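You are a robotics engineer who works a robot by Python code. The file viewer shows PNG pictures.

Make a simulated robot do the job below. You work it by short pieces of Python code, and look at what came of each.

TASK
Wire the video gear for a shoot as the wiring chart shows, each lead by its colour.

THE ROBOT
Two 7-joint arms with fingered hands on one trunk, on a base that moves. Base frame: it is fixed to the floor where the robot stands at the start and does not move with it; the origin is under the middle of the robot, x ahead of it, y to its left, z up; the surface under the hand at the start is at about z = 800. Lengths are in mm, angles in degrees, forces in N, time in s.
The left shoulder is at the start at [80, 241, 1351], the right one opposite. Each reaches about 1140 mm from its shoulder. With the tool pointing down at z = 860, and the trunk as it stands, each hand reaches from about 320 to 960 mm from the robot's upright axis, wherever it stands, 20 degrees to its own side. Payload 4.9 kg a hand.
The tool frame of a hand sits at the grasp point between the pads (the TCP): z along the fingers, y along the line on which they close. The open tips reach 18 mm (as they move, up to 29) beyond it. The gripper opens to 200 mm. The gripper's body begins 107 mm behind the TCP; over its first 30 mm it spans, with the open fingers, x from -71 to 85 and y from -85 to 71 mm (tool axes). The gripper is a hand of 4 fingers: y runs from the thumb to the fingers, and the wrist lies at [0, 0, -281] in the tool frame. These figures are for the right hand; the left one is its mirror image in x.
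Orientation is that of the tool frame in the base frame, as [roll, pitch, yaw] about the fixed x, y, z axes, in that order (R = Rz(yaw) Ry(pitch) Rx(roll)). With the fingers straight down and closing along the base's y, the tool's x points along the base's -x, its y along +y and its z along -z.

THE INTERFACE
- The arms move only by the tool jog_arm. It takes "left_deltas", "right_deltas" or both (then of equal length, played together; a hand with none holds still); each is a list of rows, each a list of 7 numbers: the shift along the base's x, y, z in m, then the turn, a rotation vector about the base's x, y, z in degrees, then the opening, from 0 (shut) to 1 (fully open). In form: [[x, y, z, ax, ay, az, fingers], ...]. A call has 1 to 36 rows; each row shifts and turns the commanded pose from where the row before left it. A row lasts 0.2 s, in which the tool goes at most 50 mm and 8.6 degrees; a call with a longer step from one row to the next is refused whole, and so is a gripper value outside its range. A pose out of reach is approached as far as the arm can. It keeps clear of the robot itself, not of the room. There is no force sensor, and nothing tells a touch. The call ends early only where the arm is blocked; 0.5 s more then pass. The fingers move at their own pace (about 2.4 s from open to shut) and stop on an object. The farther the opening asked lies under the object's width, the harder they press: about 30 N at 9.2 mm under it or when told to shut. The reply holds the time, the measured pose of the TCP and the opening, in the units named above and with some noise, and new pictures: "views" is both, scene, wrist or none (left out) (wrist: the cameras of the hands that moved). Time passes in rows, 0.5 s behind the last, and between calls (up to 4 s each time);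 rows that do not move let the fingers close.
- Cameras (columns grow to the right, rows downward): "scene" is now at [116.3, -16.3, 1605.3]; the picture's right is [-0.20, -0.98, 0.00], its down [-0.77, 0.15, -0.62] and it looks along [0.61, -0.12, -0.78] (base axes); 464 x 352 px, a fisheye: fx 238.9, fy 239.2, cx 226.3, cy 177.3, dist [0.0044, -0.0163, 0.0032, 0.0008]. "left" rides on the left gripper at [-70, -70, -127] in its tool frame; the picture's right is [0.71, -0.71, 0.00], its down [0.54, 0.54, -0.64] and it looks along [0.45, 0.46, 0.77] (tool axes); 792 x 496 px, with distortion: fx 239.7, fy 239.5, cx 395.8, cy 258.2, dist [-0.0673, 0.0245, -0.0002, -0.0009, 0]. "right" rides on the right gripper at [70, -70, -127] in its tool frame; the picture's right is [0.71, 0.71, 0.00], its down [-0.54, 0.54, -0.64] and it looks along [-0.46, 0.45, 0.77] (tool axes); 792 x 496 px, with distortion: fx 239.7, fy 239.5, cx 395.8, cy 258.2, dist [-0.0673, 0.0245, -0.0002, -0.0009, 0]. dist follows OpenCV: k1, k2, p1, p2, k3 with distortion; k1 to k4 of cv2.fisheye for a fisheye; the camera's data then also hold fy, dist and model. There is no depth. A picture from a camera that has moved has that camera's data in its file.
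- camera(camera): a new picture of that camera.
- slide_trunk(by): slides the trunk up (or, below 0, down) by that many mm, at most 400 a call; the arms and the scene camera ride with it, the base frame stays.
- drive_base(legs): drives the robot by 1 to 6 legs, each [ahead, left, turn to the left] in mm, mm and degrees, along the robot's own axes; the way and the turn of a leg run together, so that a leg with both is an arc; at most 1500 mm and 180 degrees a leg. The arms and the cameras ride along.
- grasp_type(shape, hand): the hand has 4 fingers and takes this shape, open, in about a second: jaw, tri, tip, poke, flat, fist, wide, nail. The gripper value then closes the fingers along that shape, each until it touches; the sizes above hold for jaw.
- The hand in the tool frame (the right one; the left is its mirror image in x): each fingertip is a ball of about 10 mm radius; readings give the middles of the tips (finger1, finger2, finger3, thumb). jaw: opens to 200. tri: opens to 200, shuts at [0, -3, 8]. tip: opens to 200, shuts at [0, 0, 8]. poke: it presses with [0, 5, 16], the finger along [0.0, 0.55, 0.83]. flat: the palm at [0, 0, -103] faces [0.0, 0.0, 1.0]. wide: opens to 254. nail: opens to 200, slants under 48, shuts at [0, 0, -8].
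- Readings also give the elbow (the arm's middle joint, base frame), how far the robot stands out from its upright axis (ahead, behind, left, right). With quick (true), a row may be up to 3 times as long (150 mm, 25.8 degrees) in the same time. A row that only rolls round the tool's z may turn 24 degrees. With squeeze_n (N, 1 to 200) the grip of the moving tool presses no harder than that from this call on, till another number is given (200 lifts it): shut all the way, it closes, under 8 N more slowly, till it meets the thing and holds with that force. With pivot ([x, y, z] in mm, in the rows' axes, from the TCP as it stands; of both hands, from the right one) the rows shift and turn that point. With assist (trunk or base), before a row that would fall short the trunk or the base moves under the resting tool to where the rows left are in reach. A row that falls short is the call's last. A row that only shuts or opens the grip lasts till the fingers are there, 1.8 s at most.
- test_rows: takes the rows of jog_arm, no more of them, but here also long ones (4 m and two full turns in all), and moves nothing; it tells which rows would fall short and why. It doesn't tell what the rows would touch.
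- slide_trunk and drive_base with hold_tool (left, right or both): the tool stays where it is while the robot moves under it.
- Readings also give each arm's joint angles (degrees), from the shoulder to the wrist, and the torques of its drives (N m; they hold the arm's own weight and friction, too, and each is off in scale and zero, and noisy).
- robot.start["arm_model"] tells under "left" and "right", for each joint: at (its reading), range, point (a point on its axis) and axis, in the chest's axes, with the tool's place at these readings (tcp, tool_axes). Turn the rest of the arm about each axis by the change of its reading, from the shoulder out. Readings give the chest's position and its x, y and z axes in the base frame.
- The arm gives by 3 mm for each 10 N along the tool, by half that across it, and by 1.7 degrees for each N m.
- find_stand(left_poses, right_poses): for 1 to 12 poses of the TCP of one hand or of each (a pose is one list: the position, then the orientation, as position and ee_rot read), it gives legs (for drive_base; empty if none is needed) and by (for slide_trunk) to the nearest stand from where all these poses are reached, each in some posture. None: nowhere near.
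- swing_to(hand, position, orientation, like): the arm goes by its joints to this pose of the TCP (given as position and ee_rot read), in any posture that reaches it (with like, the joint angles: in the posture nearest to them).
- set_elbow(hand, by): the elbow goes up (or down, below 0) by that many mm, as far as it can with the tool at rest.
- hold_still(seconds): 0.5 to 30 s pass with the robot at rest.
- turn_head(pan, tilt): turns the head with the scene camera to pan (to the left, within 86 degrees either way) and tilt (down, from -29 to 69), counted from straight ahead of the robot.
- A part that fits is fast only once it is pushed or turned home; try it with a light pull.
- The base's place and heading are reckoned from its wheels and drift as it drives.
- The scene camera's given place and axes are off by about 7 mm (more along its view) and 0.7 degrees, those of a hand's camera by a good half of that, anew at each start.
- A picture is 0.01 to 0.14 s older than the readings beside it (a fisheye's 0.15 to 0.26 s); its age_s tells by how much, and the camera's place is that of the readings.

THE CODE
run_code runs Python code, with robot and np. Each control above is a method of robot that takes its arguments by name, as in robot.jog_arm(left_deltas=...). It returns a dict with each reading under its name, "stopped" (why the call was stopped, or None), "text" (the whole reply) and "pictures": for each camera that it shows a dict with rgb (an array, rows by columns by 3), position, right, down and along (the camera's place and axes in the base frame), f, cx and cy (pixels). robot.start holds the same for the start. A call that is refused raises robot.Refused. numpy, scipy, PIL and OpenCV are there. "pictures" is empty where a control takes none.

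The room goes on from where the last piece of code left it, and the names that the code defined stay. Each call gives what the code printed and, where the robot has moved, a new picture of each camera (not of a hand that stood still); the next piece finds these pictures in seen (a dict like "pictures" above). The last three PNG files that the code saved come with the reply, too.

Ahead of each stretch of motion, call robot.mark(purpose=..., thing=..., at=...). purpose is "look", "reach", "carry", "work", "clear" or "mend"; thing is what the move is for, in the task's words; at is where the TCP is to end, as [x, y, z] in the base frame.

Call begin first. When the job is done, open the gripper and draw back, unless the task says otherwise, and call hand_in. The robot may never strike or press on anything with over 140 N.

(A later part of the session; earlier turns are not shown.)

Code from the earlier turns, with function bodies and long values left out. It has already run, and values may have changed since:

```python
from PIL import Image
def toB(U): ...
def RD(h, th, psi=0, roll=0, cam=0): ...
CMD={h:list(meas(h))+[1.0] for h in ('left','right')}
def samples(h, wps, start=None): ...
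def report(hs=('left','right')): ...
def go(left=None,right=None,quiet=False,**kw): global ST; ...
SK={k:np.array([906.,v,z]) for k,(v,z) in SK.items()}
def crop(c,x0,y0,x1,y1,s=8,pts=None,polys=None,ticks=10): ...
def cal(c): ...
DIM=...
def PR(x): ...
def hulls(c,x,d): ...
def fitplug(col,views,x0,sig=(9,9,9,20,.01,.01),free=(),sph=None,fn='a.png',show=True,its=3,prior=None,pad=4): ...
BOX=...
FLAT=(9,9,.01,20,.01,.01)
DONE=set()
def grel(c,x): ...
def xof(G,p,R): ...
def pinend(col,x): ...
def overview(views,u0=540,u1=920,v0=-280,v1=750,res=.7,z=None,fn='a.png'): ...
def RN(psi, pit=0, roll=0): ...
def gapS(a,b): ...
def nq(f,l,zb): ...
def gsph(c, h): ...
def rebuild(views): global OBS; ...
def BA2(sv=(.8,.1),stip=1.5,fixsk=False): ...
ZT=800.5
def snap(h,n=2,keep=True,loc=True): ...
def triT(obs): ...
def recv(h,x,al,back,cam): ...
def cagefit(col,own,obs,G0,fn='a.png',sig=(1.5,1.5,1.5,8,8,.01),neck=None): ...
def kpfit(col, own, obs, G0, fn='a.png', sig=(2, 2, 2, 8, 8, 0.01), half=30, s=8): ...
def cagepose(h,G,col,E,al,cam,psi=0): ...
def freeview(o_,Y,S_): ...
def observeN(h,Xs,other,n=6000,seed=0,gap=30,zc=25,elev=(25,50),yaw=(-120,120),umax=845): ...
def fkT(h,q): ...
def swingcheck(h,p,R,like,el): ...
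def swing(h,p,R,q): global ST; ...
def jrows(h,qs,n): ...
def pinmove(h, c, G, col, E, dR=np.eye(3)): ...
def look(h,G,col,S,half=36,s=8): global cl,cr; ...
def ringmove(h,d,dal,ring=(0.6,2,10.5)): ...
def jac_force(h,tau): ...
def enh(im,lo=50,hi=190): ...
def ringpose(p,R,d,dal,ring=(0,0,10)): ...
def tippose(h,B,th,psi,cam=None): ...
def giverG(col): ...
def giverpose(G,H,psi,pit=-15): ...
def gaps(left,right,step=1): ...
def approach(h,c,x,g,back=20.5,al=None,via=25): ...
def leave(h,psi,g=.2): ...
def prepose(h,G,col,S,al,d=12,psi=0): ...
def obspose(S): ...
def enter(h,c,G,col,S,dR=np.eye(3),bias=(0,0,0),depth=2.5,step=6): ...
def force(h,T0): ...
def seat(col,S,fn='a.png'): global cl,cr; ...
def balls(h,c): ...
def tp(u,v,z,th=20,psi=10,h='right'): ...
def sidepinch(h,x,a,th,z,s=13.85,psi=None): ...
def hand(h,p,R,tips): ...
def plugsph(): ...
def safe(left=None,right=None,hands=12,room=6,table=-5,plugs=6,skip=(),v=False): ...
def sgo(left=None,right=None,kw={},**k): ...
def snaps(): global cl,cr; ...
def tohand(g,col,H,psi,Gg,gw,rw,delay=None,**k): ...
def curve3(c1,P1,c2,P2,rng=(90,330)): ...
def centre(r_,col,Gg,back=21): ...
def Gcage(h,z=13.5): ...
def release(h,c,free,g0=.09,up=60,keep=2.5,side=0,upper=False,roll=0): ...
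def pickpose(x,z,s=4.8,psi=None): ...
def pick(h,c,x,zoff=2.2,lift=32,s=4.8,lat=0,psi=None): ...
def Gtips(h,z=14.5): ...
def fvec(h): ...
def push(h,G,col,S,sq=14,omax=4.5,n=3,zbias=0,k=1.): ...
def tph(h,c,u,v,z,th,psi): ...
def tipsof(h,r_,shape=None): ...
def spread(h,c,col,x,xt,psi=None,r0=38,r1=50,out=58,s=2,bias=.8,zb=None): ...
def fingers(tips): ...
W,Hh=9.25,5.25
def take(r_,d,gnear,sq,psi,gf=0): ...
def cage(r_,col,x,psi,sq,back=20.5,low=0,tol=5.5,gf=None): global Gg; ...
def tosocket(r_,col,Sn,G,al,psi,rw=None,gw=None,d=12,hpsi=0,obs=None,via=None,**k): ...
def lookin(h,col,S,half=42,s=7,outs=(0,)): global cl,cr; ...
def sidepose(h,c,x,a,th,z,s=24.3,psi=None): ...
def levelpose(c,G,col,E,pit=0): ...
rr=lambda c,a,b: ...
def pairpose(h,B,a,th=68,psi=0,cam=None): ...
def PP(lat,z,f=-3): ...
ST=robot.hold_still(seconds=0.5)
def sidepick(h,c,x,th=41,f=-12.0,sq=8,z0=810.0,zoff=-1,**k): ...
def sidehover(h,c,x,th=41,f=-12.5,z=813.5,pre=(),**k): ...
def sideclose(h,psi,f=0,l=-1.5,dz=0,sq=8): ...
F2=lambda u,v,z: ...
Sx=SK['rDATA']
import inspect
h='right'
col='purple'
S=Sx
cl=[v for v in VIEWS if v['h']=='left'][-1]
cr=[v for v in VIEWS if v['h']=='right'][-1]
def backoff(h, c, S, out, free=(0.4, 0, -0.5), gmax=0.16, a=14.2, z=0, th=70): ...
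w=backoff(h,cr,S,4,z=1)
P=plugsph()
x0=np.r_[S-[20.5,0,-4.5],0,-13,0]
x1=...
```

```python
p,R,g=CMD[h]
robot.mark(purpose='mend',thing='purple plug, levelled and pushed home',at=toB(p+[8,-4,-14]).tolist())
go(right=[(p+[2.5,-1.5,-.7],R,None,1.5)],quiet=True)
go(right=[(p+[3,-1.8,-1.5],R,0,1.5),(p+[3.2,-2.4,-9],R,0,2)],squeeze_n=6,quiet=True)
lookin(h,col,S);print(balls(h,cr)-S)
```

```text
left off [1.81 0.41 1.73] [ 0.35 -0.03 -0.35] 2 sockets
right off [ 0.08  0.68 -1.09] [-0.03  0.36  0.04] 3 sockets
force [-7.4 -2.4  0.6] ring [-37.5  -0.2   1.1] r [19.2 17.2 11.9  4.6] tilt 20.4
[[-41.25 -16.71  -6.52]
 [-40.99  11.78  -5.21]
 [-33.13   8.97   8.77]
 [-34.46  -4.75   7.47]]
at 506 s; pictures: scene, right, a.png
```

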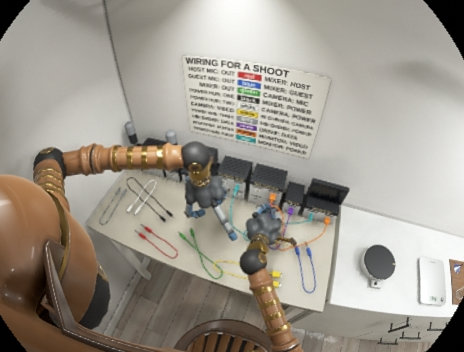

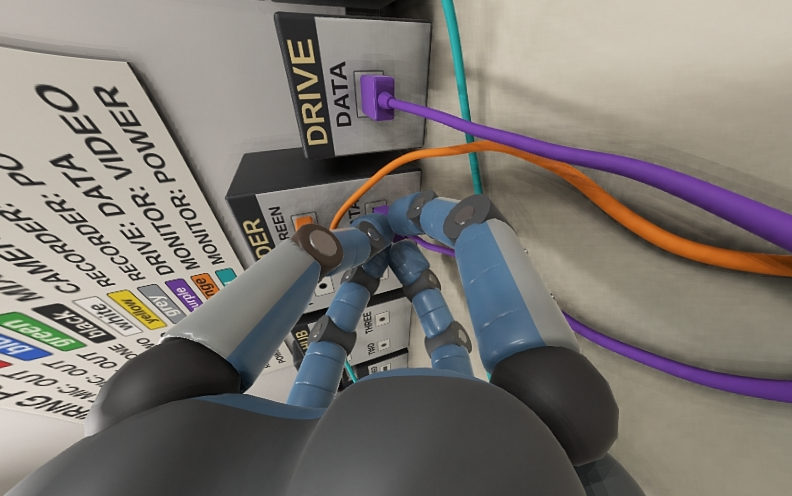

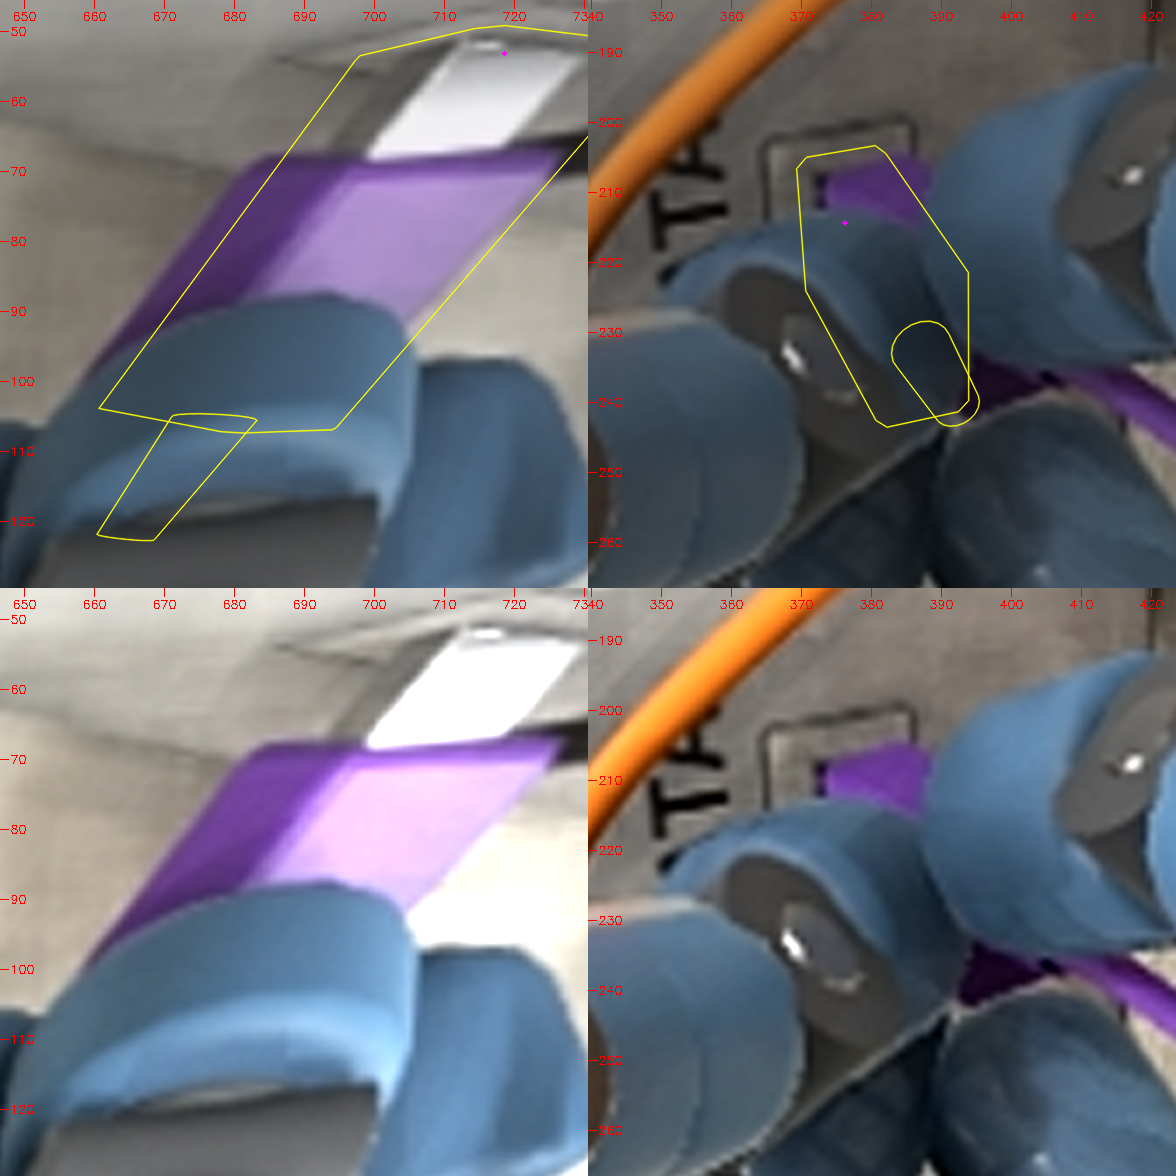

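```python
x0=np.r_[S-[21.5,0,3],0,8,0]
x1,G1=kpfit('purple',cr,[(cl,(0,W,-Hh),(682.5,67.8),.8),(cl,(0,W,Hh),(696.5,68.5),.8),(cl,(0,-W,Hh),(728,66.7),.7),(cl,(0,6,2.25),(699,68.3),1.5),(cl,(6.5,6,2.25),(712,52.5),.8),(cl,(6.5,-6,2.25),(729.5,54),1),(cl,(-19,W,-Hh),(659,99),1.5),(cr,(0,-W,Hh),(373.5,207.3),.6),(cr,(0,-W,-Hh),(386.5,204.3),.8)],grel(cr,x0),sig=(3,3,3,10,10,10),half=50,s=6)
print(x1,pinend('purple',x1)-Sx,'\n',(balls('right',cr)-x1[:3])@PR(x1),ST['right_finger_gap'],ST['right_fingertips'],CMD[h][2])
Image.fromarray(np.hstack([crop(cal(cl),600,30,760,190,4,ticks=20),enh(crop(cal(cr),350,180,450,280,6.4 if 0 else 6,ticks=20),5,140) if 0 else crop(cal(cr),330,150,490,310,4,ticks=20)])).save('b.png')
```

```text
res [ 0.2  -0.11  0.66 -0.33 -0.23  0.17 -0.13 -0.15 -0.69  0.5   0.34 -0.41 -0.28  0.31  0.14  0.15 -0.31 -0.18] plug [884.19  22.48 834.27   6.22   9.64  -3.17] 
 in hand: centre [ 2.45  1.48 27.45] axis [-42.71 -27.71  86.07] pin end [-6.84 -4.55 46.17] | pin at [905.51  24.8  837.91]
[884.19  22.48 834.27   6.22   9.64  -3.17] [ 1.6  -0.07 -1.02] 
 [[-22.94 -11.99   1.35]
 [-19.42  16.22   3.64]
 [ -9.69  11.89  15.95]
 [-12.67  -1.54  14.39]] 0.0 [[19.1, -2.1, 7.9], [-2.0, 17.1, 7.7], [-11.2, 3.9, 10.2], [-0.3, -4.6, 9.4]] 0
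at 506 s; pictures: a.png, b.png
```

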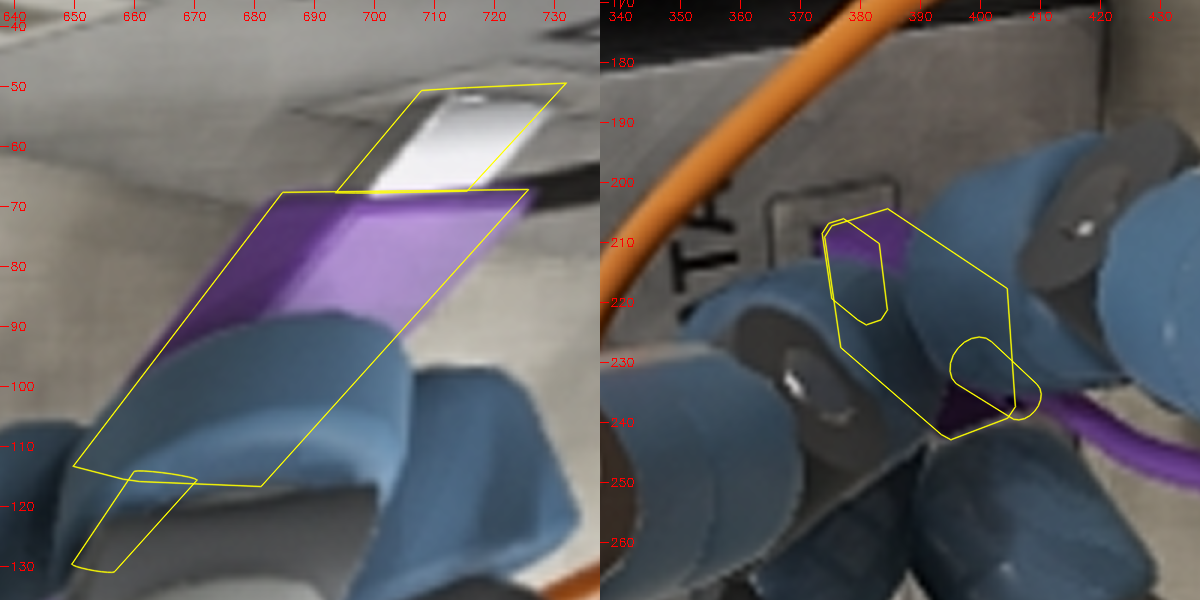

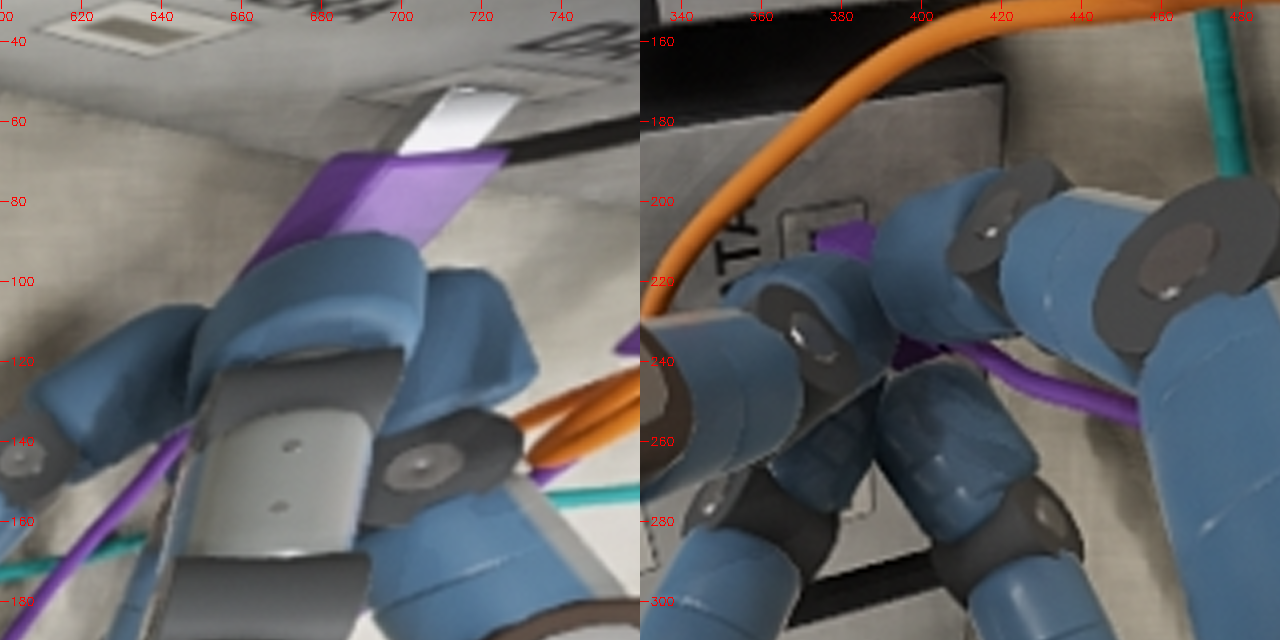

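```python
p,R,g=CMD[h]
go(right=[(p+[1.2,.6,.5],R,0,1.5),(p+[2,2,6],R,0,1.6)],quiet=True)
lookin(h,col,S);print(balls(h,cr)-S,ST['right_fingertips'])
```

```text
left off [1.52 0.18 2.12] [ 0.35 -0.04 -0.36] 2 sockets
right off [-1.7  -0.5  -1.81] [-0.03  0.72 -0.21] 3 sockets
force [-19.7  -8.    0. ] ring [-37.9   0.6   5.9] r [20.1 16.6 12.5  4.6] tilt 20.7
[[-41.68 -15.91  -2.58]
 [-41.73  11.6    0.11]
 [-33.92  10.8   13.41]
 [-34.25  -3.98  12.69]] [[20.1, -1.1, 7.9], [-1.1, 16.6, 6.8], [-11.3, 5.3, 9.4], [-0.3, -4.6, 9.4]]
at 507 s; pictures: scene, right, a.png
```

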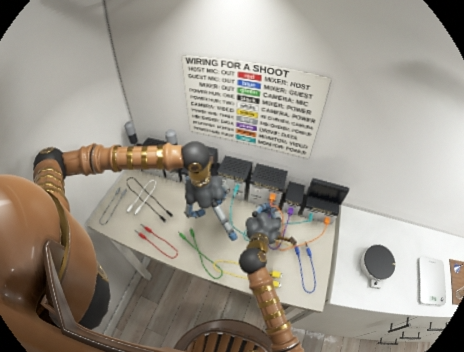

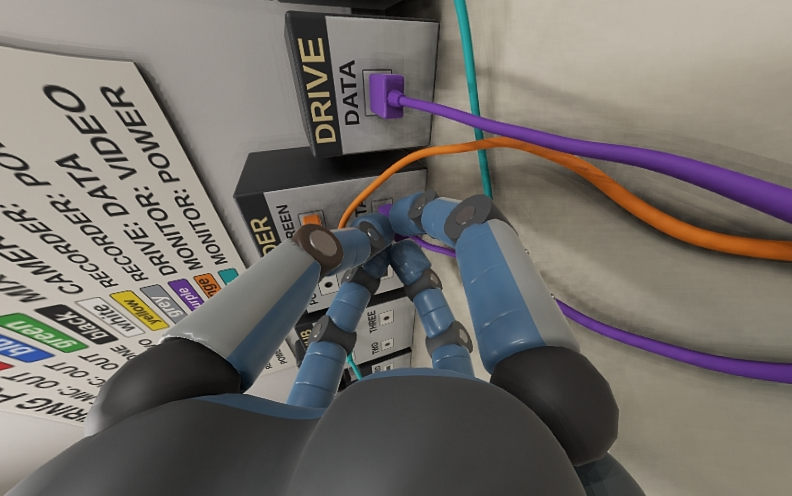

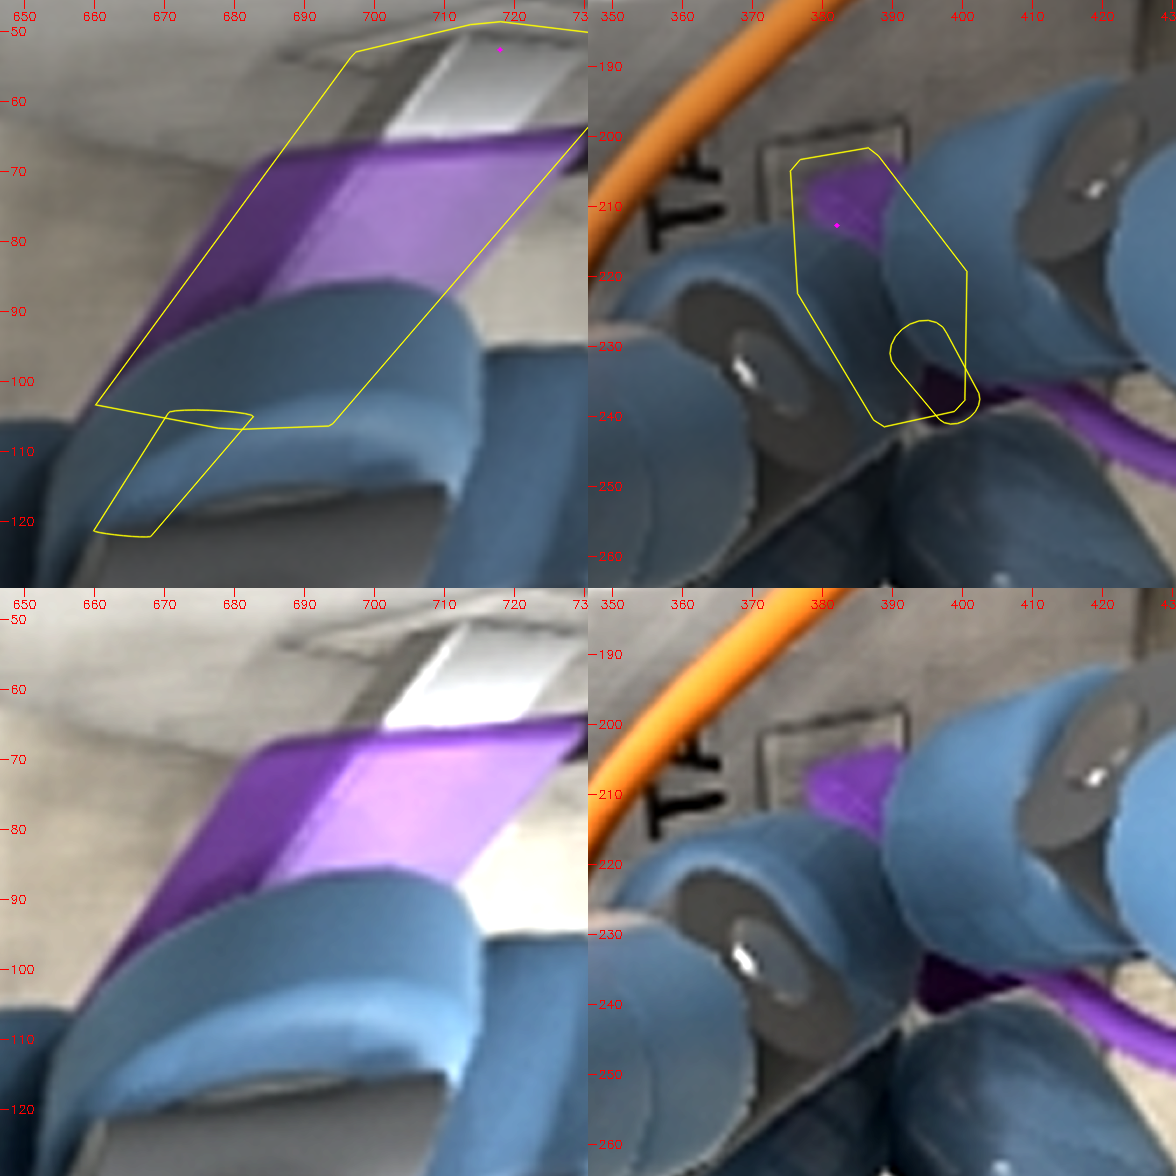

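```python
x0=np.r_[S-[20,1,2],4,4,-2]
x1,G1=kpfit('purple',cr,[(cl,(0,W,-Hh),(683.3,67),.8),(cl,(0,W,Hh),(699.5,66.3),1),(cl,(0,-W,Hh),(732.5,63),1.2),(cl,(0,6,2.25),(701.5,65.3),1.5),(cl,(6.5,6,2.25),(713.5,50.5),.8),(cl,(-22,W,-Hh),(657.5,106),1.5),(cr,(0,-W,Hh),(377.5,206.3),.6),(cr,(0,-W,-Hh),(391.3,202.8),.8)],grel(cr,x0),sig=(3,3,3,10,10,10),half=50,s=6)
print(x1,pinend('purple',x1)-Sx,'\n',(balls('right',cr)-x1[:3])@PR(x1))
c=cal(cl);xs=np.r_[S-[13.85+6.5,0,0],0,0,0]
Image.fromarray(crop(c,650,35,750,135,10,polys=hulls(c,xs,DIM['usb']))).save('b.png')
```

```text
res [ 0.36 -0.12  0.47 -0.31 -0.22  0.05 -0.13  0.06 -0.59  0.35  0.05 -0.29  0.15 -0.12 -0.57  0.05] plug [884.63  22.63 836.73   7.98   5.78  -2.54] 
 in hand: centre [ 4.53  2.77 28.67] axis [-41.33 -21.28  88.54] pin end [-4.46 -1.86 47.93] | pin at [906.06  25.63 838.92]
[884.63  22.63 836.73   7.98   5.78  -2.54] [ 2.16  0.76 -0.01] 
 [[-24.   -10.5    1.59]
 [-19.98  16.62   5.09]
 [-11.06  14.2   17.46]
 [-13.5   -0.36  16.33]]
at 507 s; pictures: a.png, b.png
```

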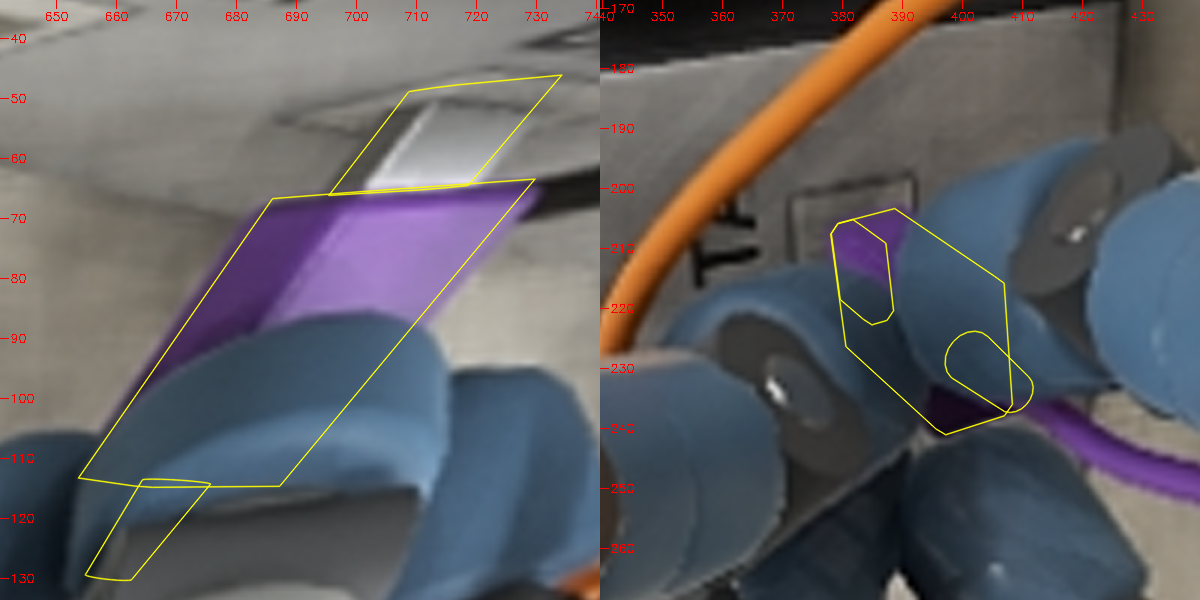

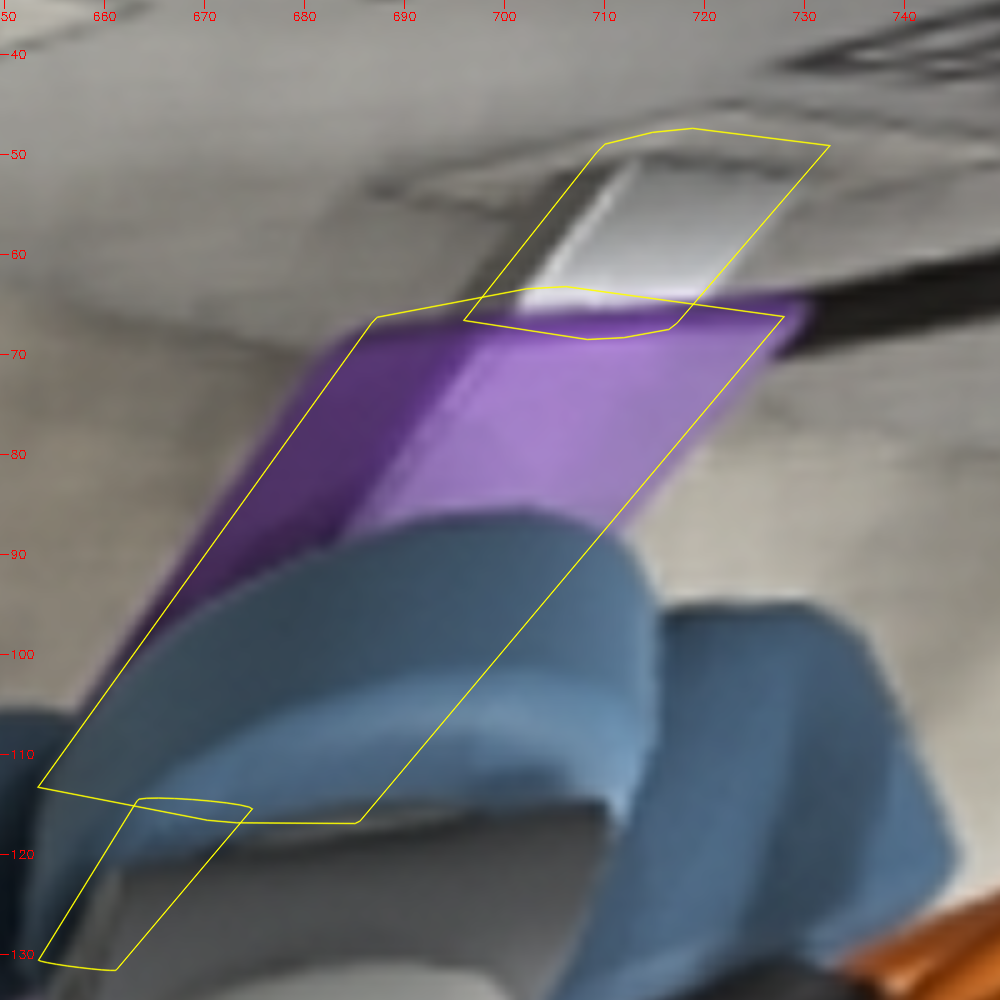

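```python
p,R,g=CMD[h]
go(right=[(p+[.6,5,4],R,0,1.7),(p+[2.6,4.6,4.2],R,0,1.2)],quiet=True)
lookin(h,col,S);print(balls(h,cr)-S,ST['right_fingertips'])
```

```text
left off [1.65 0.32 1.84] [ 0.36 -0.04 -0.34] 2 sockets
right off [-2.4   0.68 -1.14] [-0.03  0.72 -0.25] 3 sockets
force [-20.7  -8.4  -1.6] ring [-36.3   6.3  11.1] r [18.4 14.7 12.5  4.6] tilt 20.7
[[-41.06  -8.35   3.45]
 [-39.64  14.98   5.21]
 [-32.02  16.58  18.28]
 [-32.36   1.8   17.56]] [[18.4, -0.3, 6.3], [0.4, 14.7, 6.9], [-11.3, 5.3, 9.4], [-0.3, -4.6, 9.4]]
at 509 s; pictures: scene, right, a.png
```

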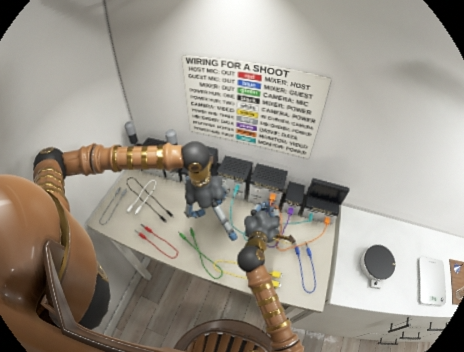

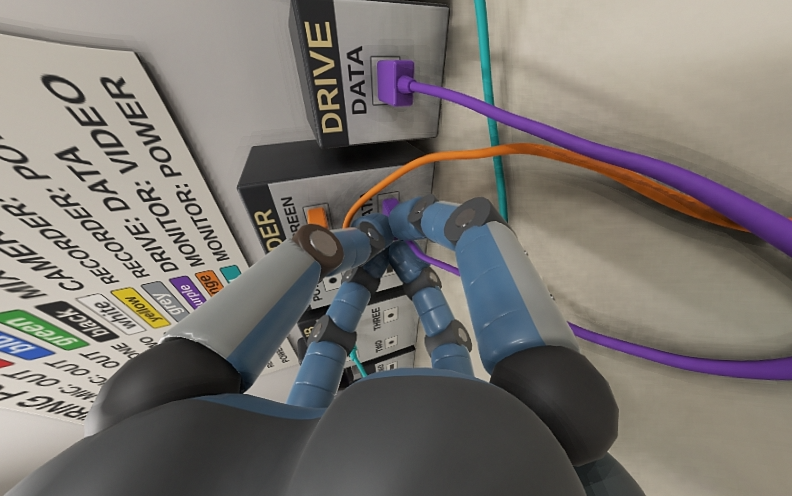

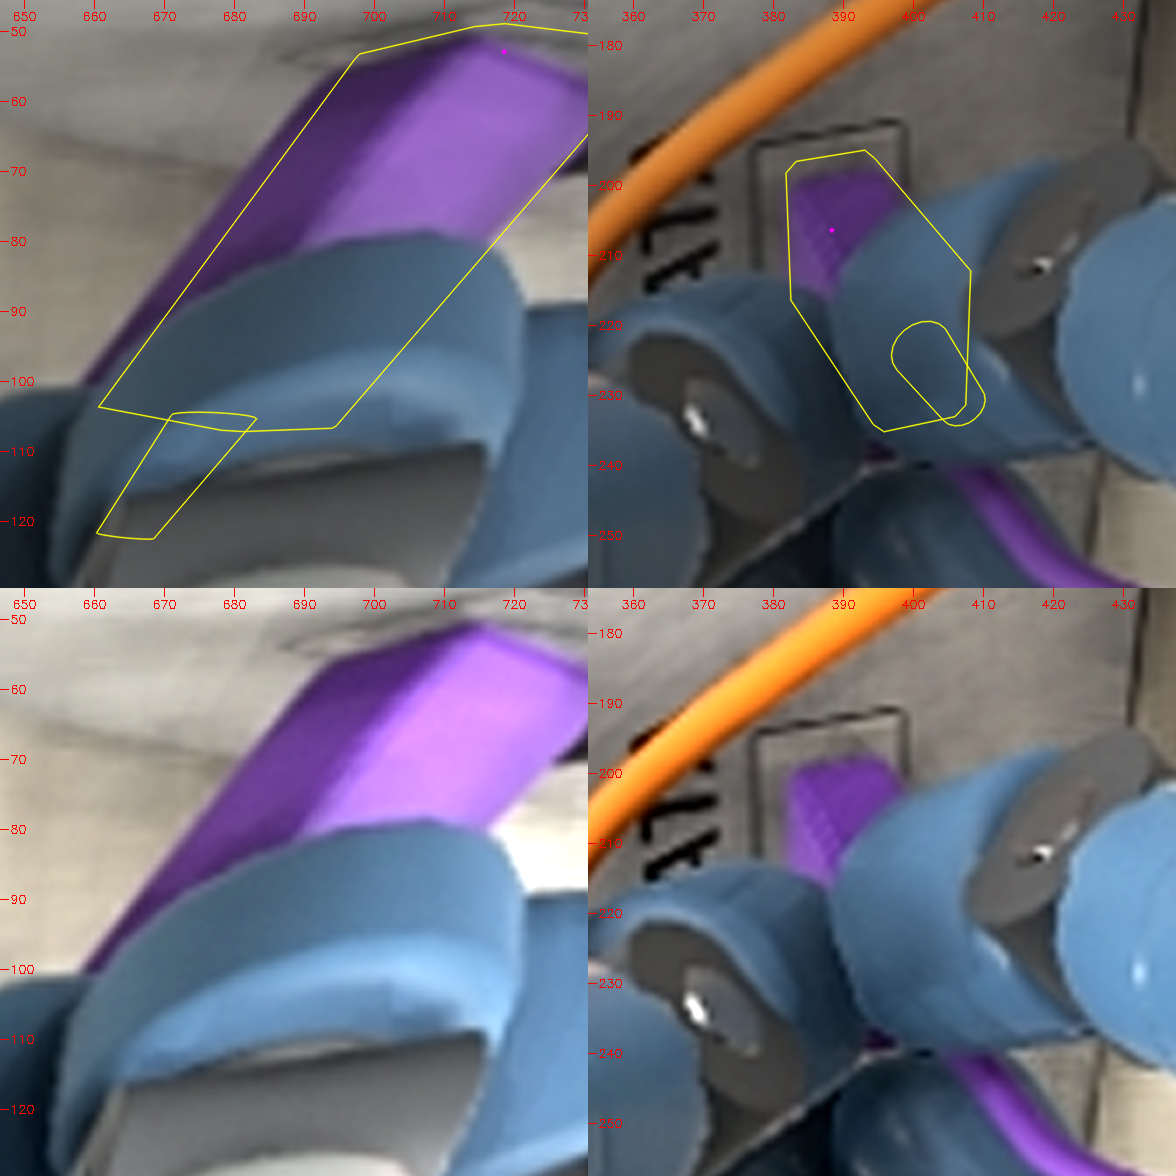

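```python
p,R,g=CMD[h]
go(right=[(p+[.5,-4,-2.5],R,0,1.7),(p+[3,-6,-2.5],R,0,1.4)],quiet=True)
lookin(h,col,S);print(balls(h,cr)-S,ST['right_fingertips'])
```

```text
left off [1.37 0.65 2.08] [ 0.34 -0.05 -0.34] 2 sockets
right off [-2.91  3.43  0.  ] [0.04 0.52 0.35] 3 sockets
force [-21.2  -2.6   1.5] ring [-34.3   3.5  10.2] r [17.4 14.8 12.5  3.9] tilt 20.5
[[-38.43 -11.08   3.08]
 [-38.26  12.12   4.49]
 [-29.65  13.43  16.97]
 [-30.97  -0.5   16.35]] [[17.4, -0.6, 5.9], [0.0, 14.8, 5.7], [-11.3, 5.3, 9.4], [-0.7, -3.8, 8.3]]
at 510 s; pictures: scene, right, a.png
```

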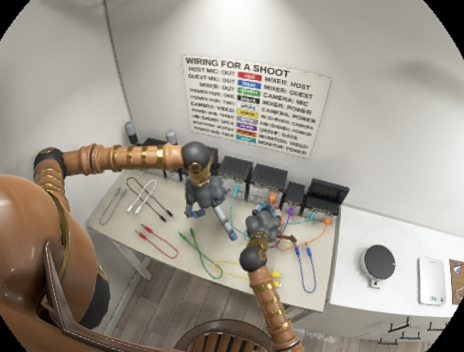

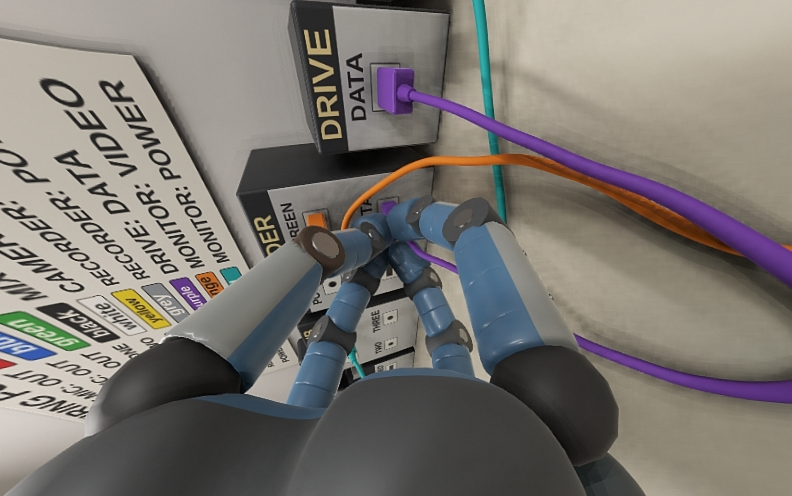

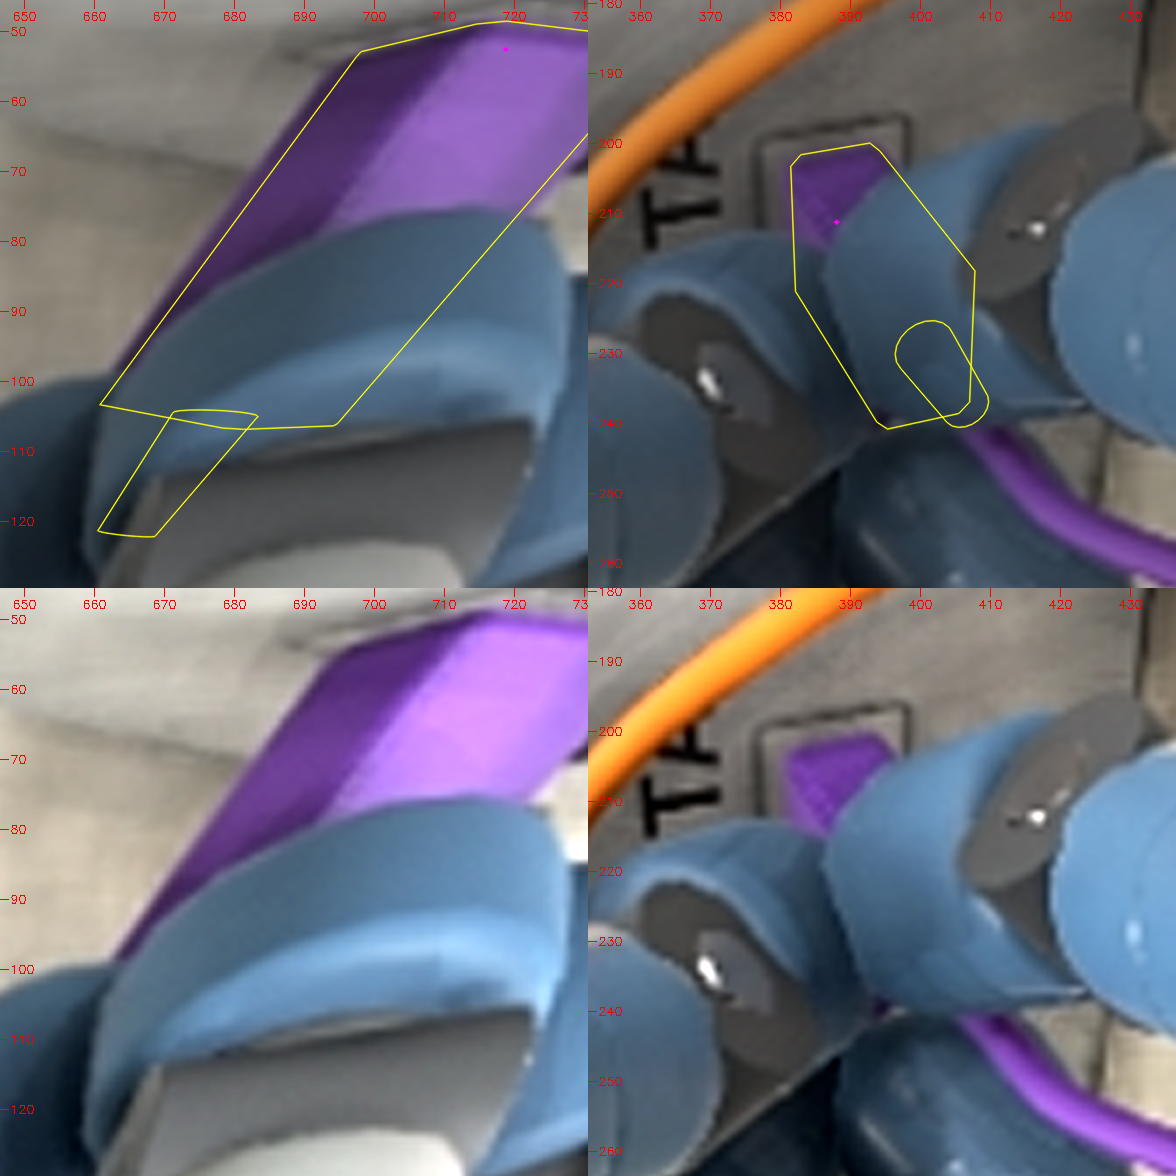

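```python
p,R,g=CMD[h]
w=[(p+[-2.5,2.5,0],R,.06,5),(p+[-5,3.4,-1],R,.16,5),(p+[-20,4,1],R,.2,13),(*ringpose(p,R,[-44,6,22],6),.22,20,6),(*ringpose(p,R,[-75,4,75],14),.26,30,7),((745,-30,975),RD('right',58,16,0,90),.3,30,7)]
robot.mark(purpose='clear',thing='purple plug in RECORDER DATA',at=toB(w[-1][0]).tolist())
sgo(right=w,kw=dict(quiet=True,squeeze_n=200));DONE.add('rDATA');seat('purple',Sx)
cs=snap('scene');overview([cl,cr,cs],u0=540,u1=920,v0=-270,v1=400,res=.5,fn='b.png');report()
```

```text
{'r:table': (10.1, 2, 12), 'r:rec': (17.8, 0, 36), 'r:plugs': (7.2, 0, 58), 'b:hands': (16.2, 5, 36, 77)} 12 rows
left off [1.75 0.43 2.08] [ 0.34 -0.03 -0.35] 2 sockets
right off [ 1.83  1.82 -2.65] [-0.07 -0.17  0.04] 5 sockets
left pos [761.02 228.79 903.6 ] err [ 2.12 -0.09  2.67] rot [ 0.3  -0.09 -0.3 ] gap 38.6 q [  65.5   76.8 -107.   126.7   64.2  -79.6 -150.2] el [ 513.51  594.84 1238.3 ]
right pos [746.81 -28.65 972.3 ] err [ 1.81  1.35 -2.7 ] rot [-0.17 -0.1   0.12] gap 60.3 q [   1.8  -18.6  -32.8  141.8  -17.9  -67.4 -129.7] el [ 183.68 -238.76  914.4 ]
at 513 s; pictures: scene, right, a.png, b.png
```

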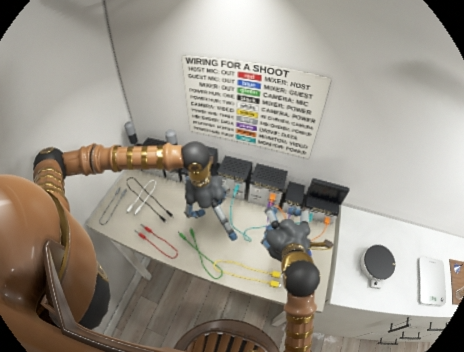

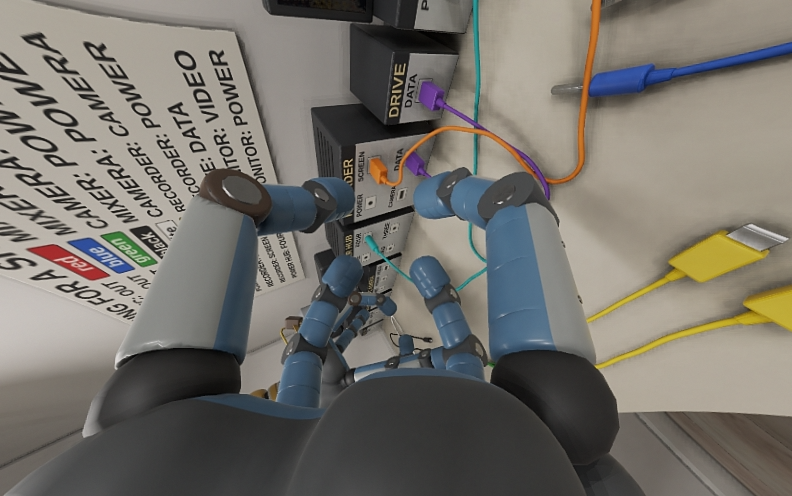

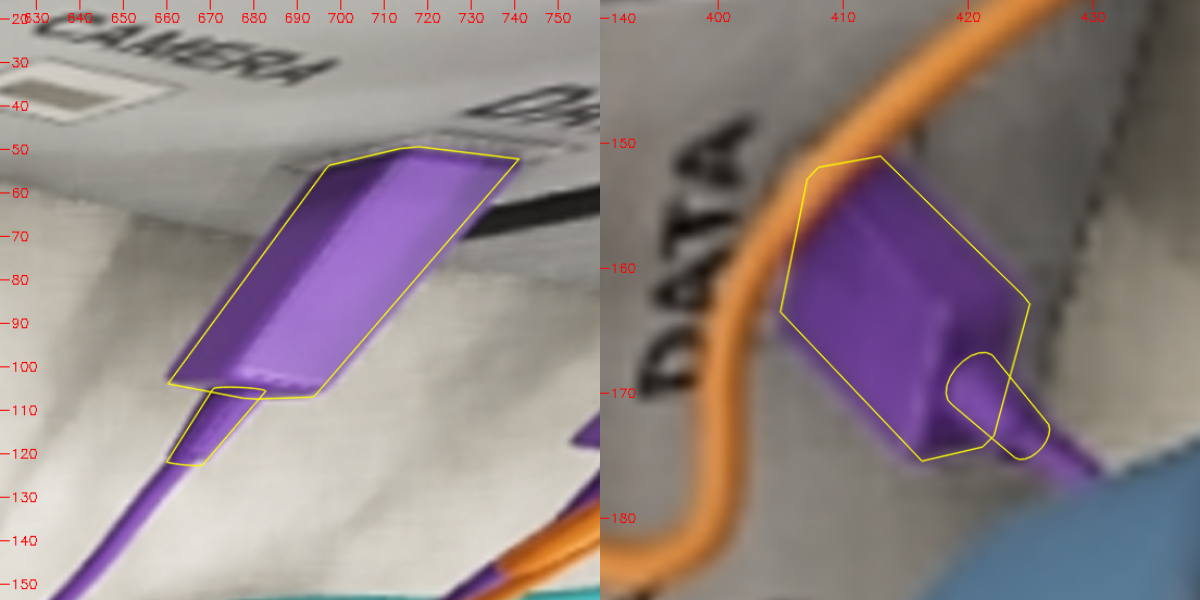

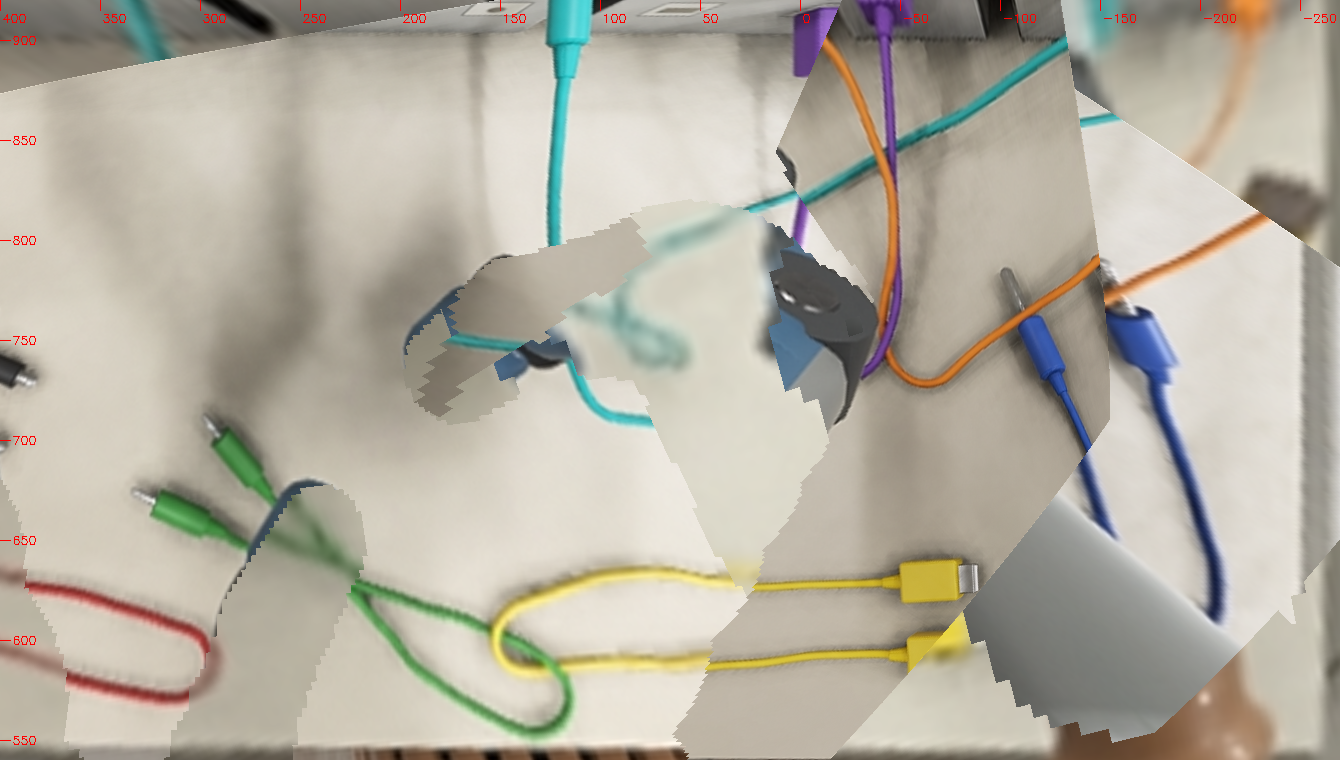

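```python
Rn=RN(-90,0,-5);tt=tipsof('left',56)[3];off=np.array([1.5,0,1.5]);TH=lambda u,v,z:np.array([u,v,z])-Rn@tt-off
print(Rn@tt,Rn@tipsof('left',56)[1],TH(611,-66,850))
wr=[((790,-150,1000),RD('right',64,8,0,90),.4,30),((800,-255,1000),RD('right',68,4,0,90),.4,25)]
wl=[((745,240,975),RN(-115),.25,28),((660,150,985),RN(-98),.35,36),((575,10,935),RN(-90,0,-3),.46,36),(TH(611,-66,852),Rn,.46,24)]
robot.mark(purpose='reach',thing='yellow plugs, to part them',at=toB(TH(611,-66,815.5)).tolist())
sgo(left=wl,right=wr,kw=dict(quiet=True));cl=snap('left')
xa=fitplug('yellow',[cl],[630,-66,ZT+5.25,-90,0,0],sig=FLAT,fn='a.png');xb=fitplug('yellow',[cl],[592,-68,ZT+5.25,-90,0,0],sig=FLAT,fn='b.png');print(xa,xb)
```

```text
[ 55.09   0.   -12.85] [-56.48  -0.    -3.09] [554.41 -66.   861.35]
{} 17 rows
no sockets
left off [-3.08  0.39  0.57] [ 0.22  0.18 -0.32] 0 sockets
[630.22 -64.74 805.75 -87.14  -0.    -0.  ] [594.02 -68.84 805.75 -88.61  -0.    -0.  ]
at 518 s; pictures: scene, right, left, a.png, b.png
```

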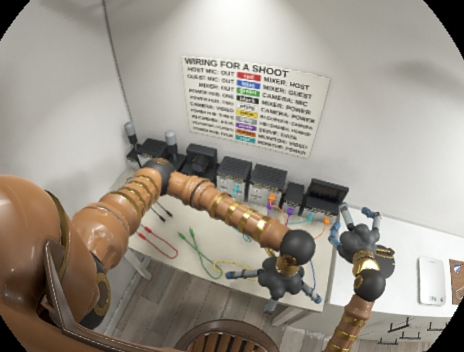

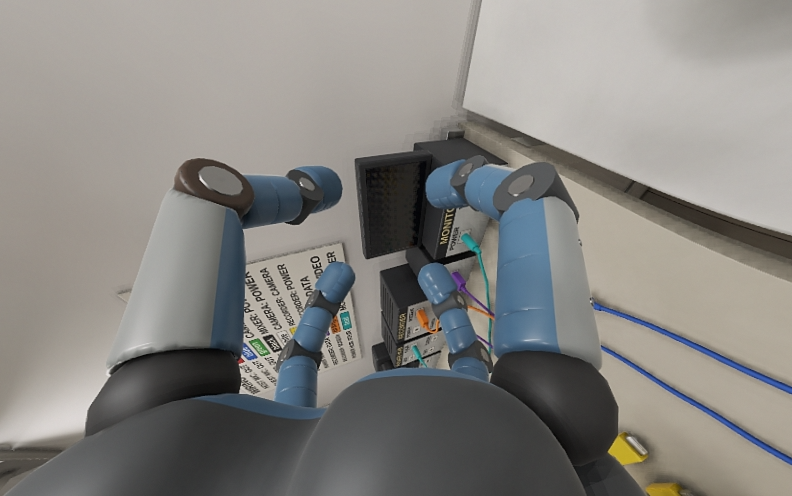

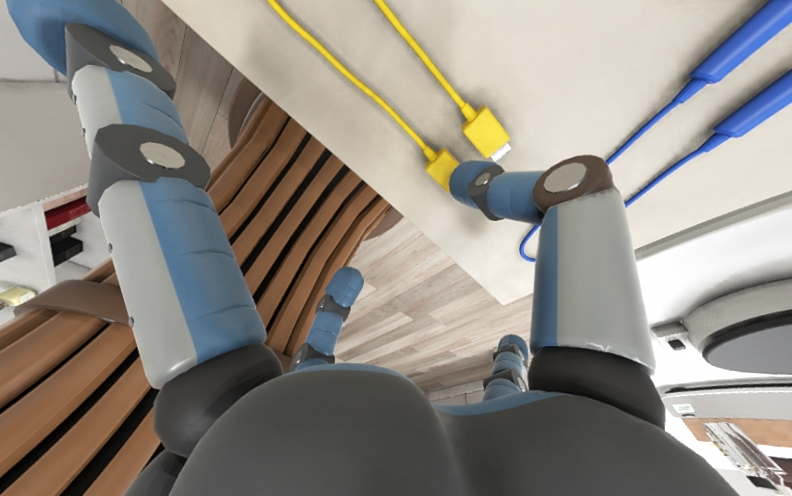

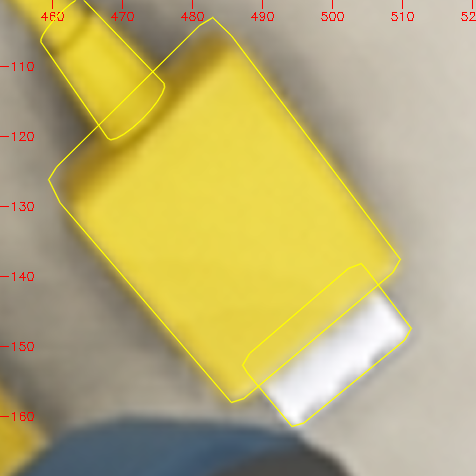

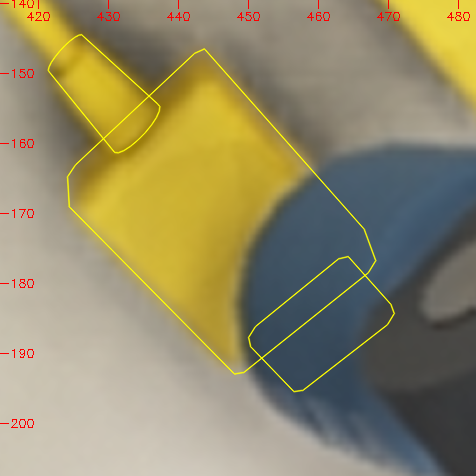

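```python
print({k:v for k,v in BOX.items() if k not in('rec','drive')})
off=np.array([-2.5,0.3,1.2]);pk,Rk=pickpose(xb,838)
wl=[(TH(612.5,-65,826),Rn,.46,14),(TH(612.5,-65,816),Rn,.46,6),(TH(620,-65,815),Rn,.46,8),(TH(658,-65,815),Rn,.46,14),(TH(654,-66,832),Rn,.44,12),(pk,Rk,.16,14)]
robot.mark(purpose='work',thing='yellow plug, slid away from its twin',at=toB(TH(658,-65,815)).tolist())
sgo(left=wl,kw=dict(quiet=True));cl=snap('left')
xb=fitplug('yellow',[cl],xb,sig=FLAT,fn='a.png');xa=fitplug('yellow',[cl],xa+[46,0,0,0,0,0],sig=(8,8,.01,15,.01,.01),fn='b.png');print(xa,xb)
```

```text
{'table': (540, 1010, -270, 740, 700, 801.6), 'wall': (-500, 1100, 750, 900, 0, 2500), 'back': (1000, 1100, -900, 900, 0, 2500), 'hmic': (903.6, 1000, 655, 724, 800, 886), 'mixer': (903.6, 1000, 519, 643, 800, 941), 'gmic': (903.6, 1000, 437, 505, 800, 886), 'cam': (903.6, 1000, 273, 420, 800, 886), 'hub': (903.6, 1000, 135, 259, 800, 941), 'mon': (903.6, 1000, -246, -107, 800, 886), 'mic1': (925, 970, 670, 712, 886, 1075), 'mic2': (925, 970, 451, 493, 886, 1075), 'cambody': (940, 1000, 288, 406, 886, 990), 'lens': (903, 945, 321, 373, 910, 965), 'screen': (945, 1000, -250, -103, 886, 995), 'cab': (570, 1050, -1500, -285, 0, 812), 'kettle': (660, 890, -580, -395, 800, 900)}
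{'l:table': (2.2, 7, 54)} 12 rows
no sockets
left off [-0.09 -0.71  1.43] [-0.02  0.14  0.01] 0 sockets
[674.37 -59.17 805.75 -72.13   0.    -0.  ] [594.83 -68.42 805.75 -88.97  -0.    -0.  ]
at 521 s; pictures: scene, left, a.png, b.png
```

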